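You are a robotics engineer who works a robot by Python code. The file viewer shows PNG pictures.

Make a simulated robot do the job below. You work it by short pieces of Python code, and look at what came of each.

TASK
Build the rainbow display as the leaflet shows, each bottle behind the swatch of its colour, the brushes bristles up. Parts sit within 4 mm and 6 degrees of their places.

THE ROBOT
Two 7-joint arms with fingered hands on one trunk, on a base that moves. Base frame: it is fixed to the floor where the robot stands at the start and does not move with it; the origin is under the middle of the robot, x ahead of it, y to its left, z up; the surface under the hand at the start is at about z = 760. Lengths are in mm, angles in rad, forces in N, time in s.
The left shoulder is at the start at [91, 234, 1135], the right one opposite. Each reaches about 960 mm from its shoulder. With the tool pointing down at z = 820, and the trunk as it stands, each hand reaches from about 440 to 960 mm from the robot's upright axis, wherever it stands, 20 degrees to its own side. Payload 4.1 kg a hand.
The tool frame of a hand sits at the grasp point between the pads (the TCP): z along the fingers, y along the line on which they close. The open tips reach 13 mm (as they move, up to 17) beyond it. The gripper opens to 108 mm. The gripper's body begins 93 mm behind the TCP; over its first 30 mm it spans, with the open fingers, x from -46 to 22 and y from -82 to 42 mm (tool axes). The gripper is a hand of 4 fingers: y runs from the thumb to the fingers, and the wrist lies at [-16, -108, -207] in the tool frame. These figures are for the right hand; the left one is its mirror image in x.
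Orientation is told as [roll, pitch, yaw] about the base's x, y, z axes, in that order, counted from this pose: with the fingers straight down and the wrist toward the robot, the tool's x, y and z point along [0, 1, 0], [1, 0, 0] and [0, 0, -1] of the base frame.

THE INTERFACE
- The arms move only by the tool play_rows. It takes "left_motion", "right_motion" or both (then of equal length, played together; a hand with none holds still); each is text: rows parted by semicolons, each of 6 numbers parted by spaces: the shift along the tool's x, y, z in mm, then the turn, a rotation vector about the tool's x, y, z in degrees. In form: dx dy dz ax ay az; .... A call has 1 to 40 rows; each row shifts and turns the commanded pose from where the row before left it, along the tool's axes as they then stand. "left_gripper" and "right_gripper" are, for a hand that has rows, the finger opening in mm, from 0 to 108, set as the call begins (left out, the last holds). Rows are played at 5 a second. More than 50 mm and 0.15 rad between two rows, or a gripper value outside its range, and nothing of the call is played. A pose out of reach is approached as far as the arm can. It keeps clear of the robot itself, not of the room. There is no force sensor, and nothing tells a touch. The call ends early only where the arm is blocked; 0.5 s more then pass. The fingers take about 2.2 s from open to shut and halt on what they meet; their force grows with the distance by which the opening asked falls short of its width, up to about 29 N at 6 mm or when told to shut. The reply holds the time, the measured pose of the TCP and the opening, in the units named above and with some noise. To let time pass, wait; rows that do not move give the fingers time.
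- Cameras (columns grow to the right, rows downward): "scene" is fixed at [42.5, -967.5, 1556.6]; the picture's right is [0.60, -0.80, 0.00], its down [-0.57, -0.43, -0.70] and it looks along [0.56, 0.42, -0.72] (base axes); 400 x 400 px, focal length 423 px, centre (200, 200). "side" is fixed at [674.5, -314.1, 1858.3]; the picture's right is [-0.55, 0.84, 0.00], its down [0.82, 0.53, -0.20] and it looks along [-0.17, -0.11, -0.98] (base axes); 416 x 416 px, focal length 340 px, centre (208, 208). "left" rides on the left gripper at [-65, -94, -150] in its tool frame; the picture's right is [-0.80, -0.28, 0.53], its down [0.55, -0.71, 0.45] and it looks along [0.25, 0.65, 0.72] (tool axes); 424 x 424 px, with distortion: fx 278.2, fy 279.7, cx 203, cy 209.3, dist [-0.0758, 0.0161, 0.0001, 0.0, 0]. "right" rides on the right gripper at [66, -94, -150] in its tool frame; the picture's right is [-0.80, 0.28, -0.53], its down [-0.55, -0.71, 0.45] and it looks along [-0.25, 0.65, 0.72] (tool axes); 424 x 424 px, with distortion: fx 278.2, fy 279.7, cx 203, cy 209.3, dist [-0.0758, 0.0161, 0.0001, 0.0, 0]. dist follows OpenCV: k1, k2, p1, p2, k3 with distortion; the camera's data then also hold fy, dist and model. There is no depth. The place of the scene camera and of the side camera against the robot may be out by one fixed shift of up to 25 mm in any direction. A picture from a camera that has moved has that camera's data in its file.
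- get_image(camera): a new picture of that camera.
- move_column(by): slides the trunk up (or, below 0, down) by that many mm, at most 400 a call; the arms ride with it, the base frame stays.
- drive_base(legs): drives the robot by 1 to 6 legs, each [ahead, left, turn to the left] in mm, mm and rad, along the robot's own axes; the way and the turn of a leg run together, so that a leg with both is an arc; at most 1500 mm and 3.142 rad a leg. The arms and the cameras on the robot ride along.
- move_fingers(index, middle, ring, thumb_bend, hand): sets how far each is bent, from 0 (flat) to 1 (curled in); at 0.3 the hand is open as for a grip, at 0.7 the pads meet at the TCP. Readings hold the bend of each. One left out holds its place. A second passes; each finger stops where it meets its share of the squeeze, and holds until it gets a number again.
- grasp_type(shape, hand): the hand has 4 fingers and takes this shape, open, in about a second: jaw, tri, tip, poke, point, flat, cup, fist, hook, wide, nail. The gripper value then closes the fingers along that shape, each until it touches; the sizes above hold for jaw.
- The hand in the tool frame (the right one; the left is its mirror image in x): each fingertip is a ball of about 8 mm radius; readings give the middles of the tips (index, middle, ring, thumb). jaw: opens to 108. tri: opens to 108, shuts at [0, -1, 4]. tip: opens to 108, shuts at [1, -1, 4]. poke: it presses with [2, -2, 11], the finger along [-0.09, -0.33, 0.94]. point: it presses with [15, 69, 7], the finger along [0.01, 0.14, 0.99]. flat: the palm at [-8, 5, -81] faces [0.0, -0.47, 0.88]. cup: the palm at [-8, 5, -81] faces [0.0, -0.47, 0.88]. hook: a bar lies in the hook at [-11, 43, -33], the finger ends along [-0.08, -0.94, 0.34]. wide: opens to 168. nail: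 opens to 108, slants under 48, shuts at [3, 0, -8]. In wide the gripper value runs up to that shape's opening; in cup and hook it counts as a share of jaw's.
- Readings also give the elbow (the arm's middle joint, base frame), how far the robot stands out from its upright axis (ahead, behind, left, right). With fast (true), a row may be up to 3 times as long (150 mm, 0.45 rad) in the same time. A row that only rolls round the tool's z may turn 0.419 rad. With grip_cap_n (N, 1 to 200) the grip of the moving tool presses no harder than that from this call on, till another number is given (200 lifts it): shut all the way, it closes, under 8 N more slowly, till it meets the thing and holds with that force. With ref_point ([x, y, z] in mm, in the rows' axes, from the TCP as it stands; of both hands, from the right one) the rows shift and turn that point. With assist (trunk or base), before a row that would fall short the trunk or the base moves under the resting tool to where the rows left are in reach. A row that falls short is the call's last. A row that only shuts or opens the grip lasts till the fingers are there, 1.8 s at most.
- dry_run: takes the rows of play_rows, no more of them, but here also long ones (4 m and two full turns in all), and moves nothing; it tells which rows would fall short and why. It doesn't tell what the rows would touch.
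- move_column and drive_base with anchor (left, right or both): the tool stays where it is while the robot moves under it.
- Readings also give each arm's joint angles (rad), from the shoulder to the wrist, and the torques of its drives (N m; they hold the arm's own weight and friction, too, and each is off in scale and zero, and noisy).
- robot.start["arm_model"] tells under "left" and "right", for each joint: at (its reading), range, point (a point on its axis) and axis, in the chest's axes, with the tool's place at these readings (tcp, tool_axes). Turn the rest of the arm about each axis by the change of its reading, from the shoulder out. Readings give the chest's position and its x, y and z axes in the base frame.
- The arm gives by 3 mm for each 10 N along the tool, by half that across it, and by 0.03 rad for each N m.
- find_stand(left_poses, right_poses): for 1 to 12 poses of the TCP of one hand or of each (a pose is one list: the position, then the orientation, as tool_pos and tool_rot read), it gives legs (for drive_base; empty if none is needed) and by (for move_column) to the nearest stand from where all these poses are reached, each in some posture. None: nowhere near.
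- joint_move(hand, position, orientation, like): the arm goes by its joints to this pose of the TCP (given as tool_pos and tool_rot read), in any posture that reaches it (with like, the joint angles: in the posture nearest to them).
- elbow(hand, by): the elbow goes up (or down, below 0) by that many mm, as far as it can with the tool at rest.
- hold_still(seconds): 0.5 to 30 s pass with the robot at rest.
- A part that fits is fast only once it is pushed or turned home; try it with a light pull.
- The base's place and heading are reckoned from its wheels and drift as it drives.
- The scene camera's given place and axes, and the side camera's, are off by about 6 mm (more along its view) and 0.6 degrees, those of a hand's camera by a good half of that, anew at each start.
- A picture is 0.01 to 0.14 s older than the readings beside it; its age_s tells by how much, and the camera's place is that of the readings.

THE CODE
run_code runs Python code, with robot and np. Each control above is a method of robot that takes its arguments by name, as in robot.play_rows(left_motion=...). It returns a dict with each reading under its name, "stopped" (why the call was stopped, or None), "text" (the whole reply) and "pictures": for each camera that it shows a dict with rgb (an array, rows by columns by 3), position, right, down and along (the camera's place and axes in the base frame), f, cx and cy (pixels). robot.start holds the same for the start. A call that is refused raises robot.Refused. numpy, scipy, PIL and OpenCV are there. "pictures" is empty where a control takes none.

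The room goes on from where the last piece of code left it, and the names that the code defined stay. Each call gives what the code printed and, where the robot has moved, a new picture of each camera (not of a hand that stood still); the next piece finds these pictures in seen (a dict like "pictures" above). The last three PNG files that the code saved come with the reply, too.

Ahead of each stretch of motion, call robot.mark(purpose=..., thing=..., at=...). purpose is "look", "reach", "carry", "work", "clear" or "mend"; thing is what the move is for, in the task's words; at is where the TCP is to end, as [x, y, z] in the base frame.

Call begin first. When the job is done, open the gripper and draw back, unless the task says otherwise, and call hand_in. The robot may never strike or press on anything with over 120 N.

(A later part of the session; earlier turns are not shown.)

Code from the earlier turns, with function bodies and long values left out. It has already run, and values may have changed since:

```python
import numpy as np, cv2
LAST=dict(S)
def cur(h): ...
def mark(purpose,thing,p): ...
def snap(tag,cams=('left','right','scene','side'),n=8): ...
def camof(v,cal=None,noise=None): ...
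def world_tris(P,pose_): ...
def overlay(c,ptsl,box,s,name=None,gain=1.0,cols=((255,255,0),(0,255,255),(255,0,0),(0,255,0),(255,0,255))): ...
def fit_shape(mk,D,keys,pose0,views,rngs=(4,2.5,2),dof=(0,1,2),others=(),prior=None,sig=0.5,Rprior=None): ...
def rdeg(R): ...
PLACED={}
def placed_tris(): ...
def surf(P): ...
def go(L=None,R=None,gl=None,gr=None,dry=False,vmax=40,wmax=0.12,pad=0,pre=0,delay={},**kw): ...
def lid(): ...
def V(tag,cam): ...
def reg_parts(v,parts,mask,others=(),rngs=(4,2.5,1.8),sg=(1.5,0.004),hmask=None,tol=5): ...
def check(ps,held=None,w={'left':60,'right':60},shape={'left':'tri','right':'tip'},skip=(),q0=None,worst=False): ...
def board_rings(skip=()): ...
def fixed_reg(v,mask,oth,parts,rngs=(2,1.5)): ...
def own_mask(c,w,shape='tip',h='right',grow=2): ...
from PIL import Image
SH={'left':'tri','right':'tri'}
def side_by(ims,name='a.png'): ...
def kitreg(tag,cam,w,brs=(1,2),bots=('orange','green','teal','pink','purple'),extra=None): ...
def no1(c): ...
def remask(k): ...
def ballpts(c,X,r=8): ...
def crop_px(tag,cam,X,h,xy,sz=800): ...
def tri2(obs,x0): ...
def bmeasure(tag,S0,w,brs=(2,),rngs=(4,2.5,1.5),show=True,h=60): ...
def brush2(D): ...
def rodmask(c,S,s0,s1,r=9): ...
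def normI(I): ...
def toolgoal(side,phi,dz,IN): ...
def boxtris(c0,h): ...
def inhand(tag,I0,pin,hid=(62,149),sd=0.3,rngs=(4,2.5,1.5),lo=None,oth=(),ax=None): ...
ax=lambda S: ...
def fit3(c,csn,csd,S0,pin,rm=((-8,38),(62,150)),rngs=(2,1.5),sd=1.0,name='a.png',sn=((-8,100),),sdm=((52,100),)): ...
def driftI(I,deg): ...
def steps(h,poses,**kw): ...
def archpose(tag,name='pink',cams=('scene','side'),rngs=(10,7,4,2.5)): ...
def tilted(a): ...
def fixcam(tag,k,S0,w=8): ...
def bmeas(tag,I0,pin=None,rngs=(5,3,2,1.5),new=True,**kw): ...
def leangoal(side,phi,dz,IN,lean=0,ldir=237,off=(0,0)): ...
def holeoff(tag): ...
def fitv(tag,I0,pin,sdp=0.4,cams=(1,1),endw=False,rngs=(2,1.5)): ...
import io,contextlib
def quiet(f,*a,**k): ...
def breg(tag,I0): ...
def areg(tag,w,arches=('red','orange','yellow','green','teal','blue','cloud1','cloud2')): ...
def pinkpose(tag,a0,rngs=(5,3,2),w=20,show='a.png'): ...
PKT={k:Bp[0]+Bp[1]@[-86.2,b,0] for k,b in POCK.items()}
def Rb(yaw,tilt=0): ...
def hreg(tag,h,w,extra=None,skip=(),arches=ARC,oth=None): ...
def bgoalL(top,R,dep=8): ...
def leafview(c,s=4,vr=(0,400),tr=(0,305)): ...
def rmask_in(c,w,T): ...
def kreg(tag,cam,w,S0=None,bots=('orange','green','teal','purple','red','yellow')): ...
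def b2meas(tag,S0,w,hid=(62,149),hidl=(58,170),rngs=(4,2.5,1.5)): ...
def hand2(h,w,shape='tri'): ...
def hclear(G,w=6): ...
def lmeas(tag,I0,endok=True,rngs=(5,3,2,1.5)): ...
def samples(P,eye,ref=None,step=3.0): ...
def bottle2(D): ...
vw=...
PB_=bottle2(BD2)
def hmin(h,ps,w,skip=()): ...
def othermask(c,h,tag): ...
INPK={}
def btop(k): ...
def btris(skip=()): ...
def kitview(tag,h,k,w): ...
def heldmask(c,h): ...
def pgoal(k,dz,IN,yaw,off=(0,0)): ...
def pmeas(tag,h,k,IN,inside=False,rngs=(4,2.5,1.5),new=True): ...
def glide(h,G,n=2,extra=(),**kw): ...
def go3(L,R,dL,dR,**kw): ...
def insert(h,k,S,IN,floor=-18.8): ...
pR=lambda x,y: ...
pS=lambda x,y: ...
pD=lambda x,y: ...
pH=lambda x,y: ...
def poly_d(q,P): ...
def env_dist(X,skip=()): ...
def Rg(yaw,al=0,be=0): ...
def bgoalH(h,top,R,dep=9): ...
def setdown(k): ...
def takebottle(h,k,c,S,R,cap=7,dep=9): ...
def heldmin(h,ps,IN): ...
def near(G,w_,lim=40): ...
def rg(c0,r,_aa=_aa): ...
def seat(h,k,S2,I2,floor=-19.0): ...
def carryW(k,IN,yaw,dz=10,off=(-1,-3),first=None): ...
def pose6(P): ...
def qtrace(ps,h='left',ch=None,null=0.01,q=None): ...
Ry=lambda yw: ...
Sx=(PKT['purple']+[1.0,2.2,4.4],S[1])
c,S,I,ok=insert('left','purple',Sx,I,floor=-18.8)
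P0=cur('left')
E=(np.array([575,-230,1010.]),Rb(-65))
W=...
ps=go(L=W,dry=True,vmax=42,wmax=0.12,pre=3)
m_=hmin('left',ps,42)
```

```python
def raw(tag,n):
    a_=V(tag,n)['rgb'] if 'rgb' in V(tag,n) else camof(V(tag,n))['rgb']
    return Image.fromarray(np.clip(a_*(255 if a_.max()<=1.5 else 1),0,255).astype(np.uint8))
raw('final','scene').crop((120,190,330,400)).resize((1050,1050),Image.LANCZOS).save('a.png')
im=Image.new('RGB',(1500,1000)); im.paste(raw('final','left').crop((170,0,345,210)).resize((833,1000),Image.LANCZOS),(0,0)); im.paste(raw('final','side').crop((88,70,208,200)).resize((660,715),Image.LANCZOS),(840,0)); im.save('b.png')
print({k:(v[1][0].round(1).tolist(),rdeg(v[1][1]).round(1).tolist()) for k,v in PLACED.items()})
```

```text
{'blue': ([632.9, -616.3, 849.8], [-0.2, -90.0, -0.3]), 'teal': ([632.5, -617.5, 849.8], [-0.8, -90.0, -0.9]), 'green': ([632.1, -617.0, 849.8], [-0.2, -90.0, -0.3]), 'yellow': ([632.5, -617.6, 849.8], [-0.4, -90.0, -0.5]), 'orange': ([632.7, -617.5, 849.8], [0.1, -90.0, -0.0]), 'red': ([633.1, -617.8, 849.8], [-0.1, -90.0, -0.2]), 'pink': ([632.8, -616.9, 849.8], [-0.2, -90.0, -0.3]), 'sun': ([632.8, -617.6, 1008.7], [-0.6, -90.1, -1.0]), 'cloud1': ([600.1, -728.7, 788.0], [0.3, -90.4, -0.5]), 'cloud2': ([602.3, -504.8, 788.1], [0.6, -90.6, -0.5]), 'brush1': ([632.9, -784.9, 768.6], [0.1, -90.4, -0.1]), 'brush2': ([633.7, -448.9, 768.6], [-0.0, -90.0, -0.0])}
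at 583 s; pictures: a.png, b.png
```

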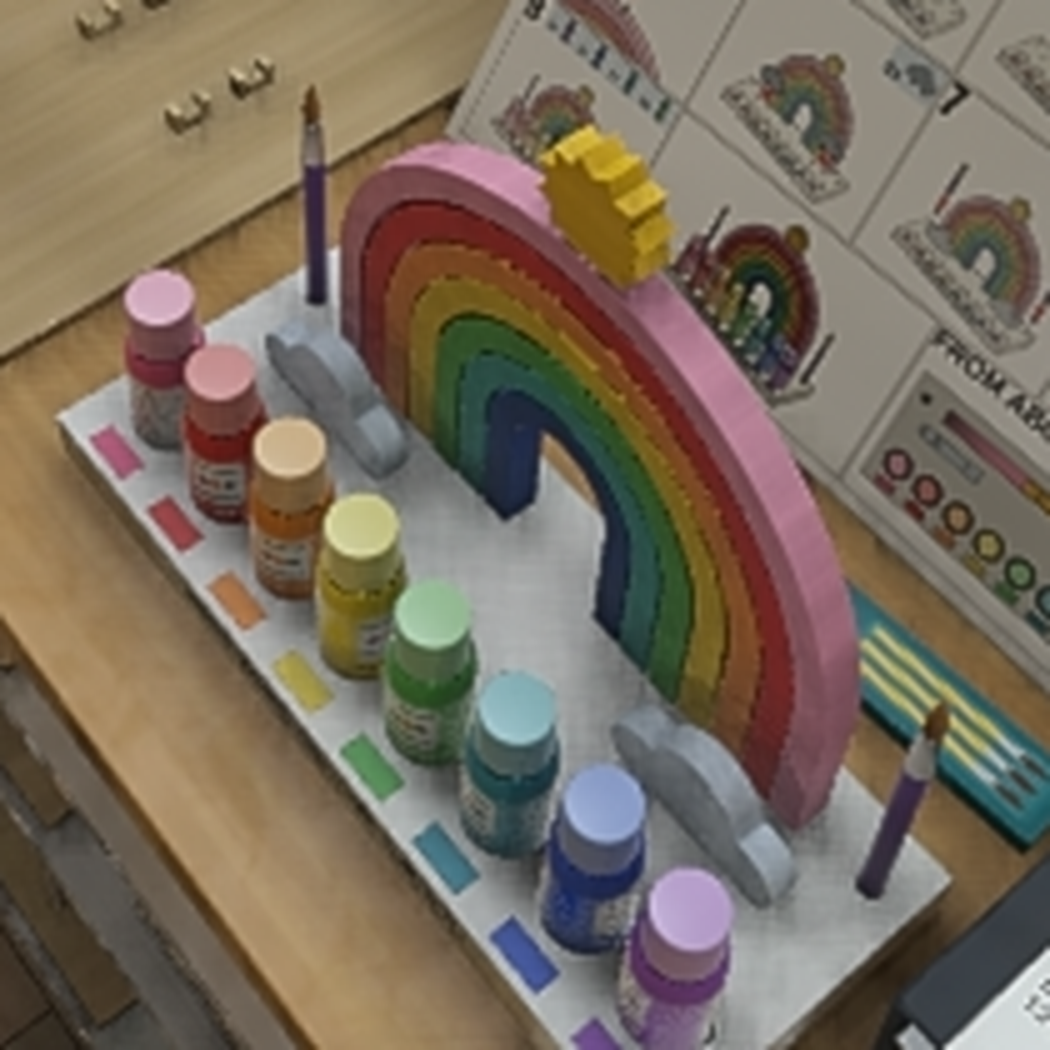

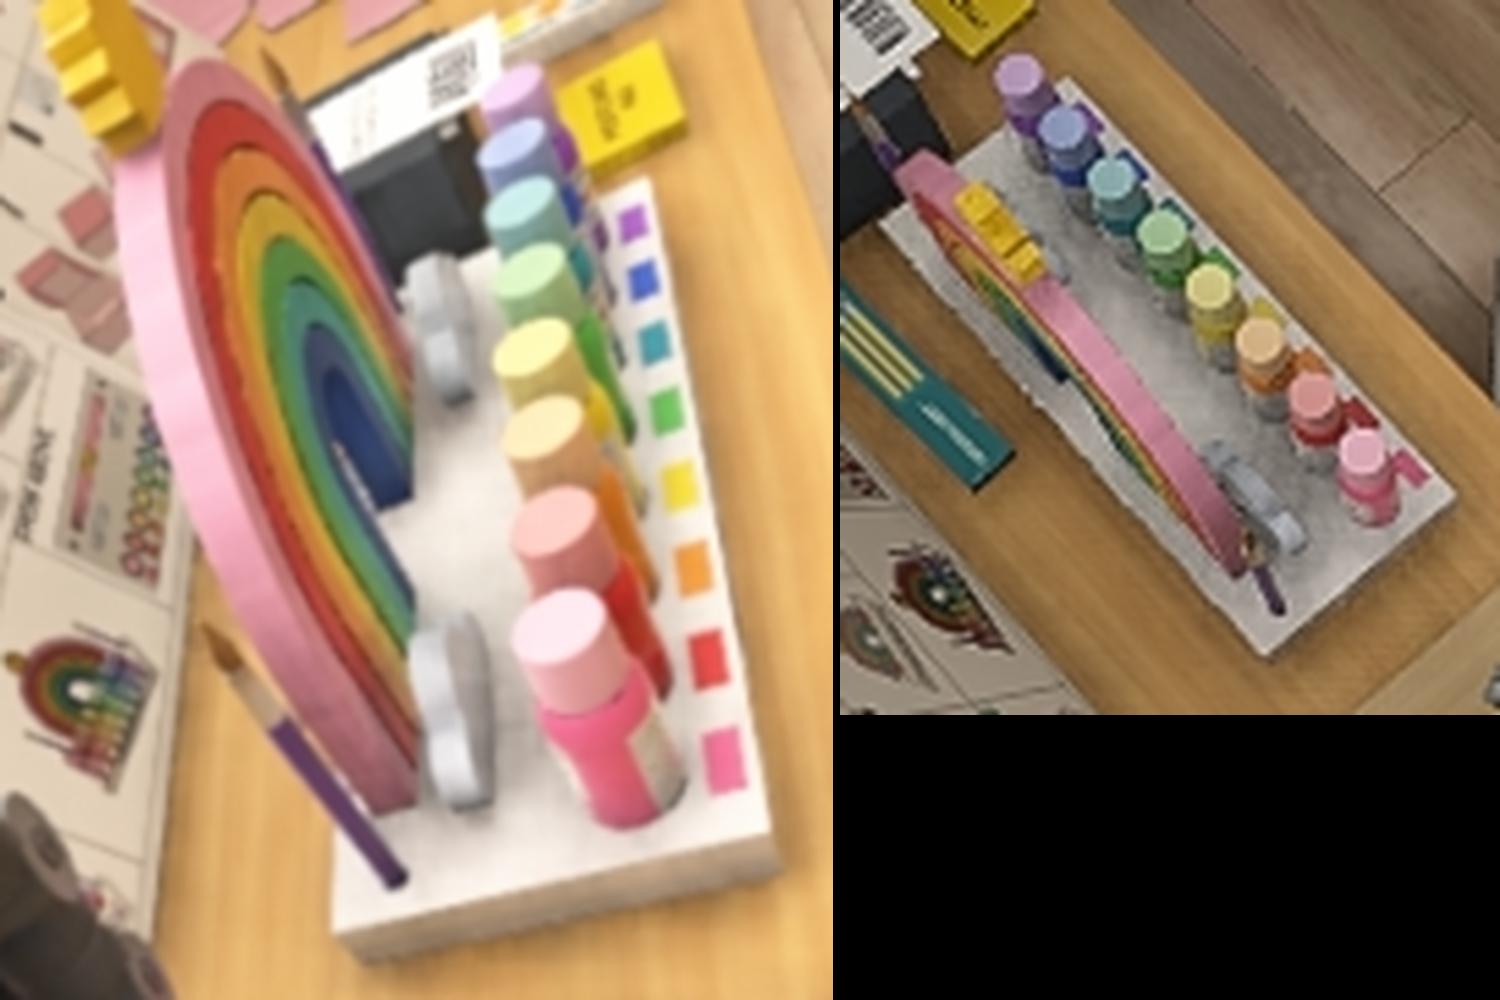

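```python
tag='final'; v=V(tag,'left'); v['noise']=np.zeros(6); c=camof(v); mk=own_mask(c,42,'tri','left')
oth=placed_tris()+btris()
ref=[board_rings(tuple(INPK))]+[PLACED[n] for n in('cloud1','cloud2','blue','teal','green','yellow','orange','red')]+[(PB_,btop(n)) for n in INPK]
reg_parts(v,ref,mk,oth+[lid()],rngs=(5,3,2,1.5),sg=(2.5,0.005)); c=camof(v); vw=[(c,mk)]
for n in('scene','side'):
    cf=camof(V(tag,n)); mf=np.zeros(cf['rgb'].shape[:2],bool); cf=fixed_reg(V(tag,n),mf,oth,ref); vw.append((cf,mf))
allvis=[[],[],[]]
for k in PKT:
    with contextlib.redirect_stdout(io.StringIO()): S_,_,vis=fit_shape(lambda D:PB_,{},[],btop(k),vw,rngs=(3,2,1.5),dof=(0,1,2,3,4),others=placed_tris()+btris((k,))+[lid()],sig=0.4)
    print(k,'bottle: centre off',(S_[0]+S_[1][:,2]*50-btop(k)[0]-[0,0,50]).round(1),'tilt',np.degrees(S_[1][:2,2]).round(1),[len(x) for x in vis]); [allvis[i].append(vis[i]) for i in range(3)]
for k,(P_,p0_) in PLACED.items():
    o_=[world_tris(*PLACED[n]) for n in PLACED if n!=k]+btris()+[lid()]
    try:
        with contextlib.redirect_stdout(io.StringIO()): S_,_,vis=fit_shape(lambda D:P_,{},[],p0_,vw,rngs=(3,2,1.5),dof=range(6) if 'brush' not in k else (0,1,2,3,4),others=o_,sig=0.4)
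    except Exception as e_: print(k,e_); continue
    cen=surf(P_).mean(0); print(k,'centre',(p0_[0]+p0_[1]@cen).round(0),'off',((S_[0]+S_[1]@cen)-(p0_[0]+p0_[1]@cen)).round(1),'rot',rdeg(S_[1]@p0_[1].T).round(1),[len(x) for x in vis]); [allvis[i].append(vis[i]) for i in range(3)]
side_by([Image.fromarray(overlay(vw[0][0],[np.vstack([x for x in allvis[0] if len(x)])],(170,0,345,210),4.3,None,1.0)),Image.fromarray(overlay(vw[1][0],[np.vstack([x for x in allvis[1] if len(x)])],(120,190,330,400),4.3,None,1.0))],'a.png')
```

```text
Traceback (most recent call last):
  File "code357", line 4, in <module>
    reg_parts(v,ref,mk,oth+[lid()],rngs=(5,3,2,1.5),sg=(2.5,0.005)); c=camof(v); vw=[(c,mk)]
    ~~~~~~~~~^^^^^^^^^^^^^^^^^^^^^^^^^^^^^^^^^^^^^^^^^^^^^^^^^^^^^^
  File "code159", line 12, in reg_parts
    E=find_edges(c,P,ps,others,rng,mask); E['Xw']=E['X']@ps[1].T+ps[0]; Es.append(E)
  File "code13", line 58, in find_edges
    p,R=pose_; eye=R.T@(c['position']-p); X,Tn,Wt=samples(P,eye); Xw=X@R.T+p
                                                                     ~^~~~
ValueError: matmul: Input operand 1 has a mismatch in its core dimension 0, with gufunc signature (n?,k),(k,m?)->(n?,m?) (size 3 is different from 0)
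at 583 s; pictures: none, as the robot has not moved
```

```python
ref=[PLACED[n] for n in('cloud1','cloud2','blue','teal','green','yellow','orange','red')]+[(PB_,btop(n)) for n in INPK]
reg_parts(v,ref,mk,oth+[lid()],rngs=(5,3,2,1.5),sg=(2.5,0.005)); c=camof(v); vw=[(c,mk)]
for n in('scene','side'):
    cf=camof(V(tag,n)); mf=np.zeros(cf['rgb'].shape[:2],bool); cf=fixed_reg(V(tag,n),mf,oth,ref); vw.append((cf,mf))
allvis=[[],[],[]]
for k in PKT:
    with contextlib.redirect_stdout(io.StringIO()): S_,_,vis=fit_shape(lambda D:PB_,{},[],btop(k),vw,rngs=(3,2,1.5),dof=(0,1,2,3,4),others=placed_tris()+btris((k,))+[lid()],sig=0.4)
    print(k,'bottle: centre off',(S_[0]+S_[1][:,2]*50-btop(k)[0]-[0,0,50]).round(1),'tilt',np.degrees(S_[1][:2,2]).round(1),[len(x) for x in vis]); [allvis[i].append(vis[i]) for i in range(3)]
for k,(P_,p0_) in PLACED.items():
    o_=[world_tris(*PLACED[n]) for n in PLACED if n!=k]+btris()+[lid()]
    try:
        with contextlib.redirect_stdout(io.StringIO()): S_,_,vis=fit_shape(lambda D:P_,{},[],p0_,vw,rngs=(3,2,1.5),dof=range(6) if 'brush' not in k else (0,1,2,3,4),others=o_,sig=0.4)
    except Exception as e_: print(k,e_); continue
    cen=surf(P_).mean(0); print(k,'centre',(p0_[0]+p0_[1]@cen).round(0),'off',((S_[0]+S_[1]@cen)-(p0_[0]+p0_[1]@cen)).round(1),'rot',rdeg(S_[1]@p0_[1].T).round(1),[len(x) for x in vis]); [allvis[i].append(vis[i]) for i in range(3)]
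side_by([Image.fromarray(overlay(vw[0][0],[np.vstack([x for x in allvis[0] if len(x)])],(170,0,345,210),4.3,None,1.0)),Image.fromarray(overlay(vw[1][0],[np.vstack([x for x in allvis[1] if len(x)])],(120,190,330,400),4.3,None,1.0))],'a.png')
```

```text
  reg left 1830 0 [-0.87 -1.6   0.34] [ 0.07  0.03 -0.  ] res 0.12
  shift scene [-0.04 -0.35]
  shift side [0.06 0.17]
pink bottle: centre off [ 0.6 -0.5  0.1] tilt [-0.6  0.8] [83, 69, 83]
red bottle: centre off [-0.3 -0.4 -0. ] tilt [-0.8  0.9] [61, 69, 77]
orange bottle: centre off [0.2 0.2 0.1] tilt [-0.5 -0.3] [61, 71, 76]
yellow bottle: centre off [-0.2  0.4  0. ] tilt [1.  0.3] [59, 72, 75]
green bottle: centre off [-0.6  1.5  0.1] tilt [-0.3 -0.9] [58, 83, 73]
teal bottle: centre off [ 0.1 -0.2  0. ] tilt [-0.3 -0.4] [58, 83, 73]
blue bottle: centre off [ 0.2 -0.1 -0.1] tilt [ 0.5 -0. ] [58, 83, 72]
purple bottle: centre off [-1.1  1.1 -0.2] tilt [-0.  -0.4] [57, 83, 70]
blue centre [ 633. -616.  858.] off [-0.2 -1.5  1.2] rot [ 0.1 -0.1 -0.6] [179, 180, 162]
teal centre [ 632. -618.  868.] off [-0.2  1.   0.2] rot [-1.2 -0.2  0.3] [145, 160, 144]
green centre [ 632. -617.  878.] off [ 1.1 -0.5  1.8] rot [ 1.4  0.1 -0.4] [102, 155, 196]
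yellow centre [ 632. -617.  886.] off [ 0.6  0.7 -0.2] rot [-0.2  0.   0.3] [149, 229, 232]
orange centre [ 633. -617.  895.] off [-0.2  0.4  0.3] rot [-0.9  0.5  0.2] [242, 256, 194]
red centre [ 633. -618.  907.] off [-0.1 -1.2  1.1] rot [ 0.8 -0.2 -0. ] [304, 290, 304]
pink centre [ 633. -617.  919.] off [-0.  -0.4 -0.1] rot [0.1 0.2 0.1] [432, 450, 404]
sun centre [ 633. -618. 1010.] off [-0.   0.7  0.4] rot [-1.5 -0.3  0. ] [74, 105, 100]
cloud1 centre [ 600. -729.  810.] off [-0.4 -1.  -0.3] rot [0.  0.8 0. ] [92, 99, 31]
cloud2 centre [ 602. -505.  810.] off [-0.7 -0.5 -0.6] rot [ 0.1  1.3 -0.1] [88, 97, 96]
brush1 centre [ 632. -785.  849.] off [-0.4 -0.5  0.6] rot [-0.7  1.2  0. ] [64, 104, 83]
brush2 centre [ 634. -449.  849.] off [-0.  -1.3  1.3] rot [-0.6  0.5  0. ] [104, 104, 104]
at 583 s; pictures: a.png
```

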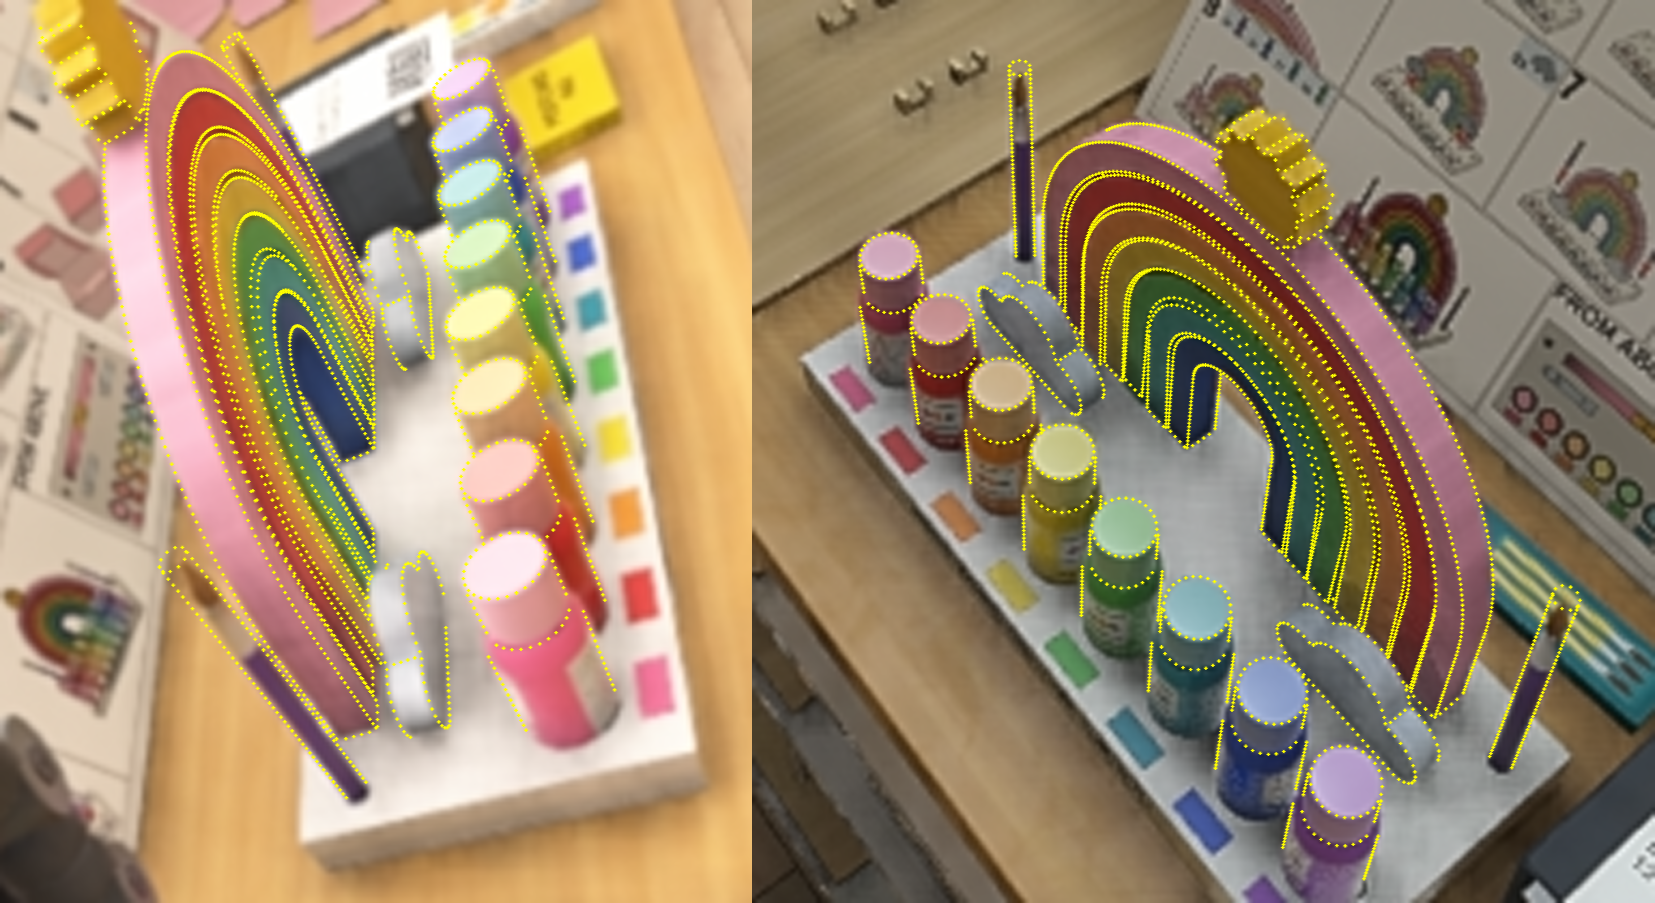

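```python
st=robot.start['pictures']; im=Image.new('RGB',(1640,1620))
for j,n in enumerate(('scene','side')):
    im.paste(Image.fromarray(np.asarray(st[n]['rgb']).astype(np.uint8)).resize((810,810),Image.LANCZOS),(0,810*j)); im.paste(raw('final',n).resize((810,810),Image.LANCZOS),(825,810*j))
im.save('a.png'); print(LAST['left_width'],LAST['right_width'],cur('left')[0],cur('right')[0])
```

```text
40.1 42.6 [ 575.   -229.82 1005.56] [  508.07 -1070.07   963.38]
at 583 s; pictures: a.png
```

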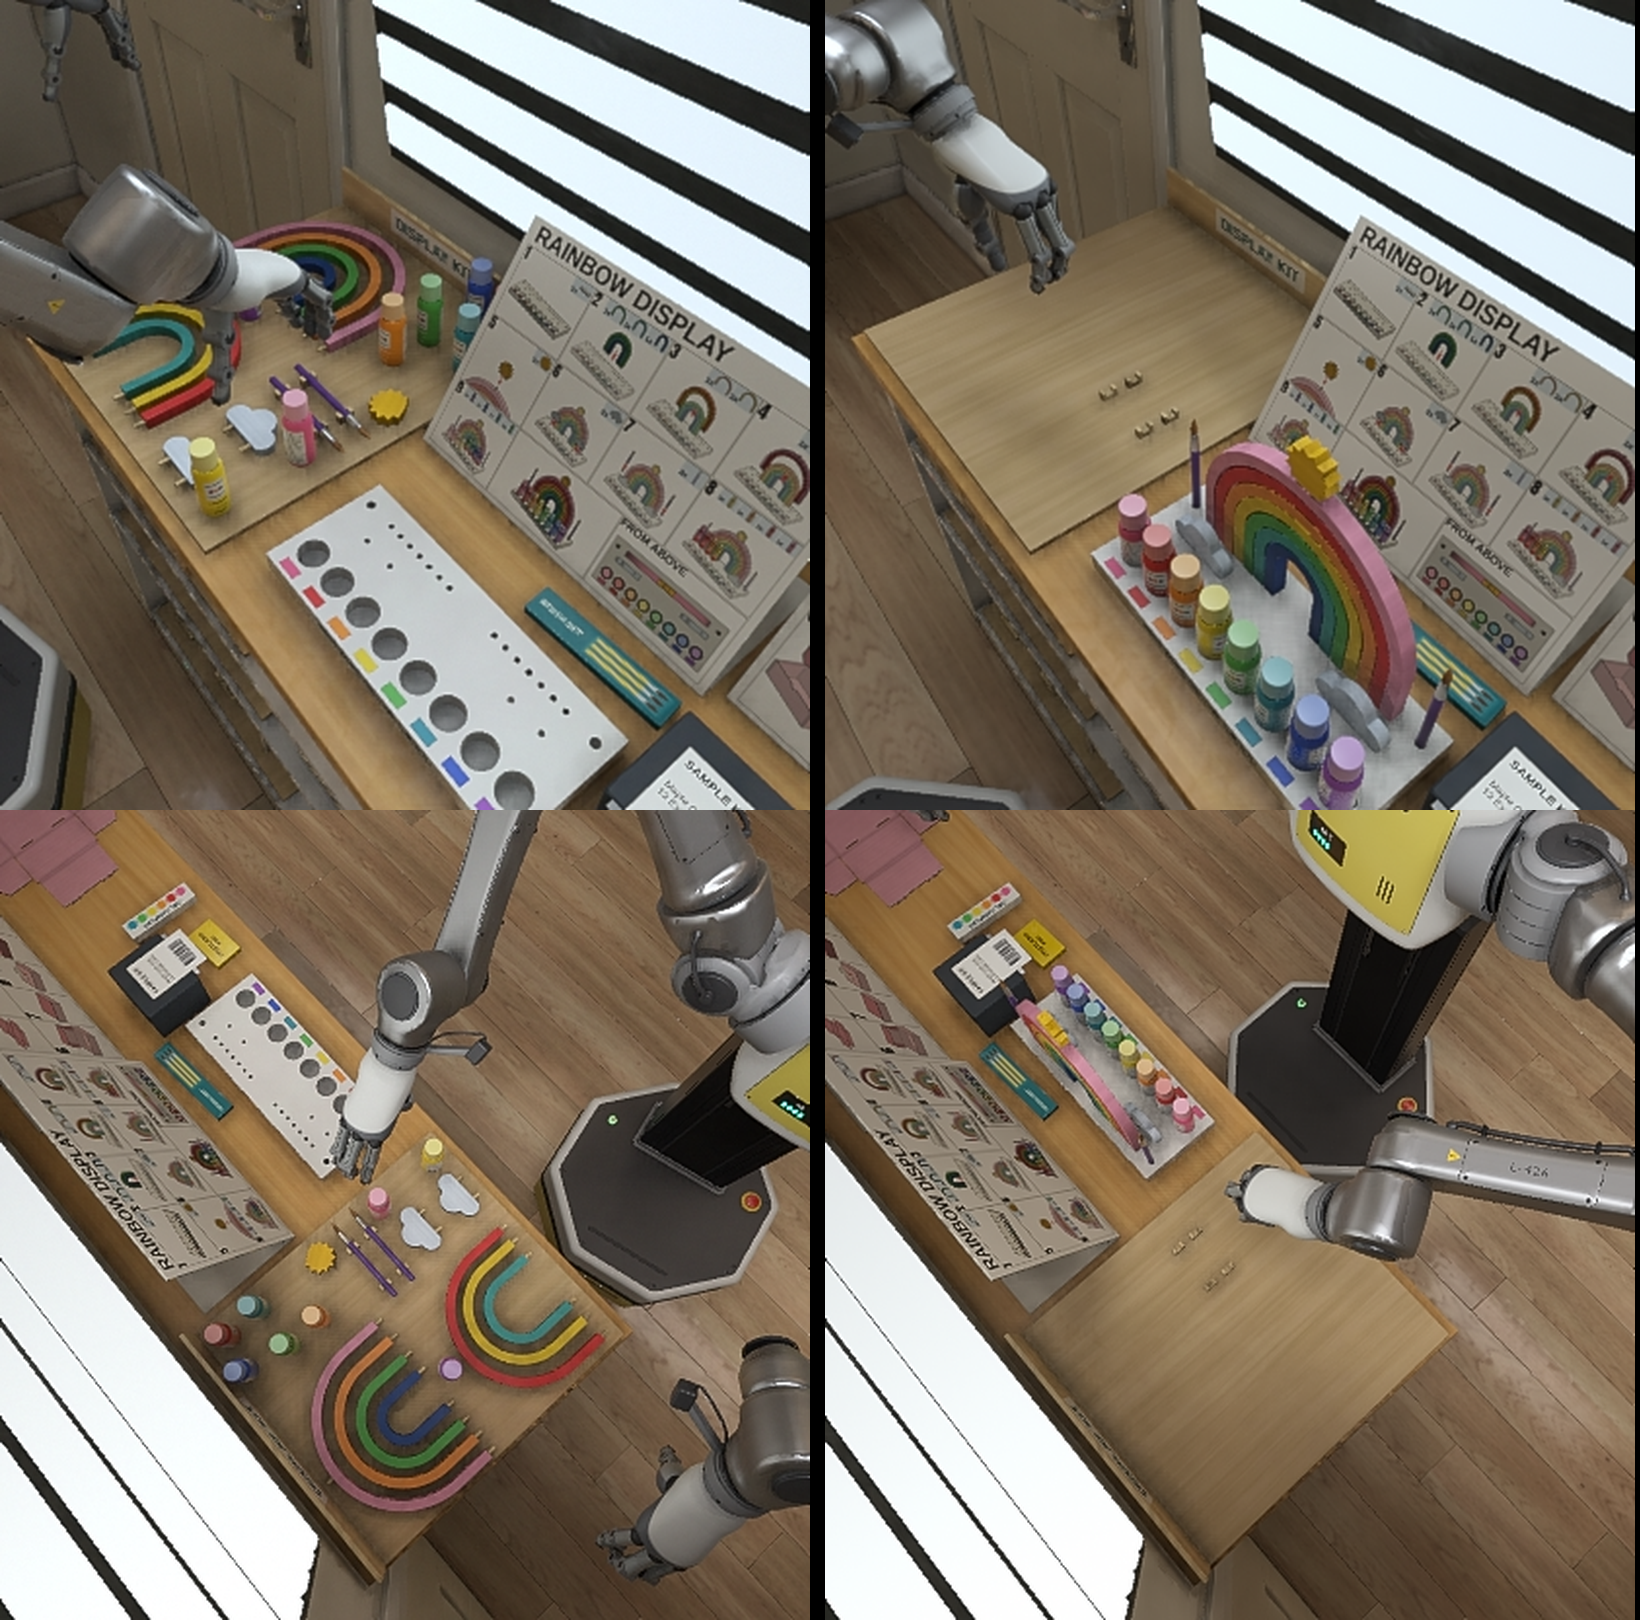

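Request:
hand_in()

```text
Handed in.
```

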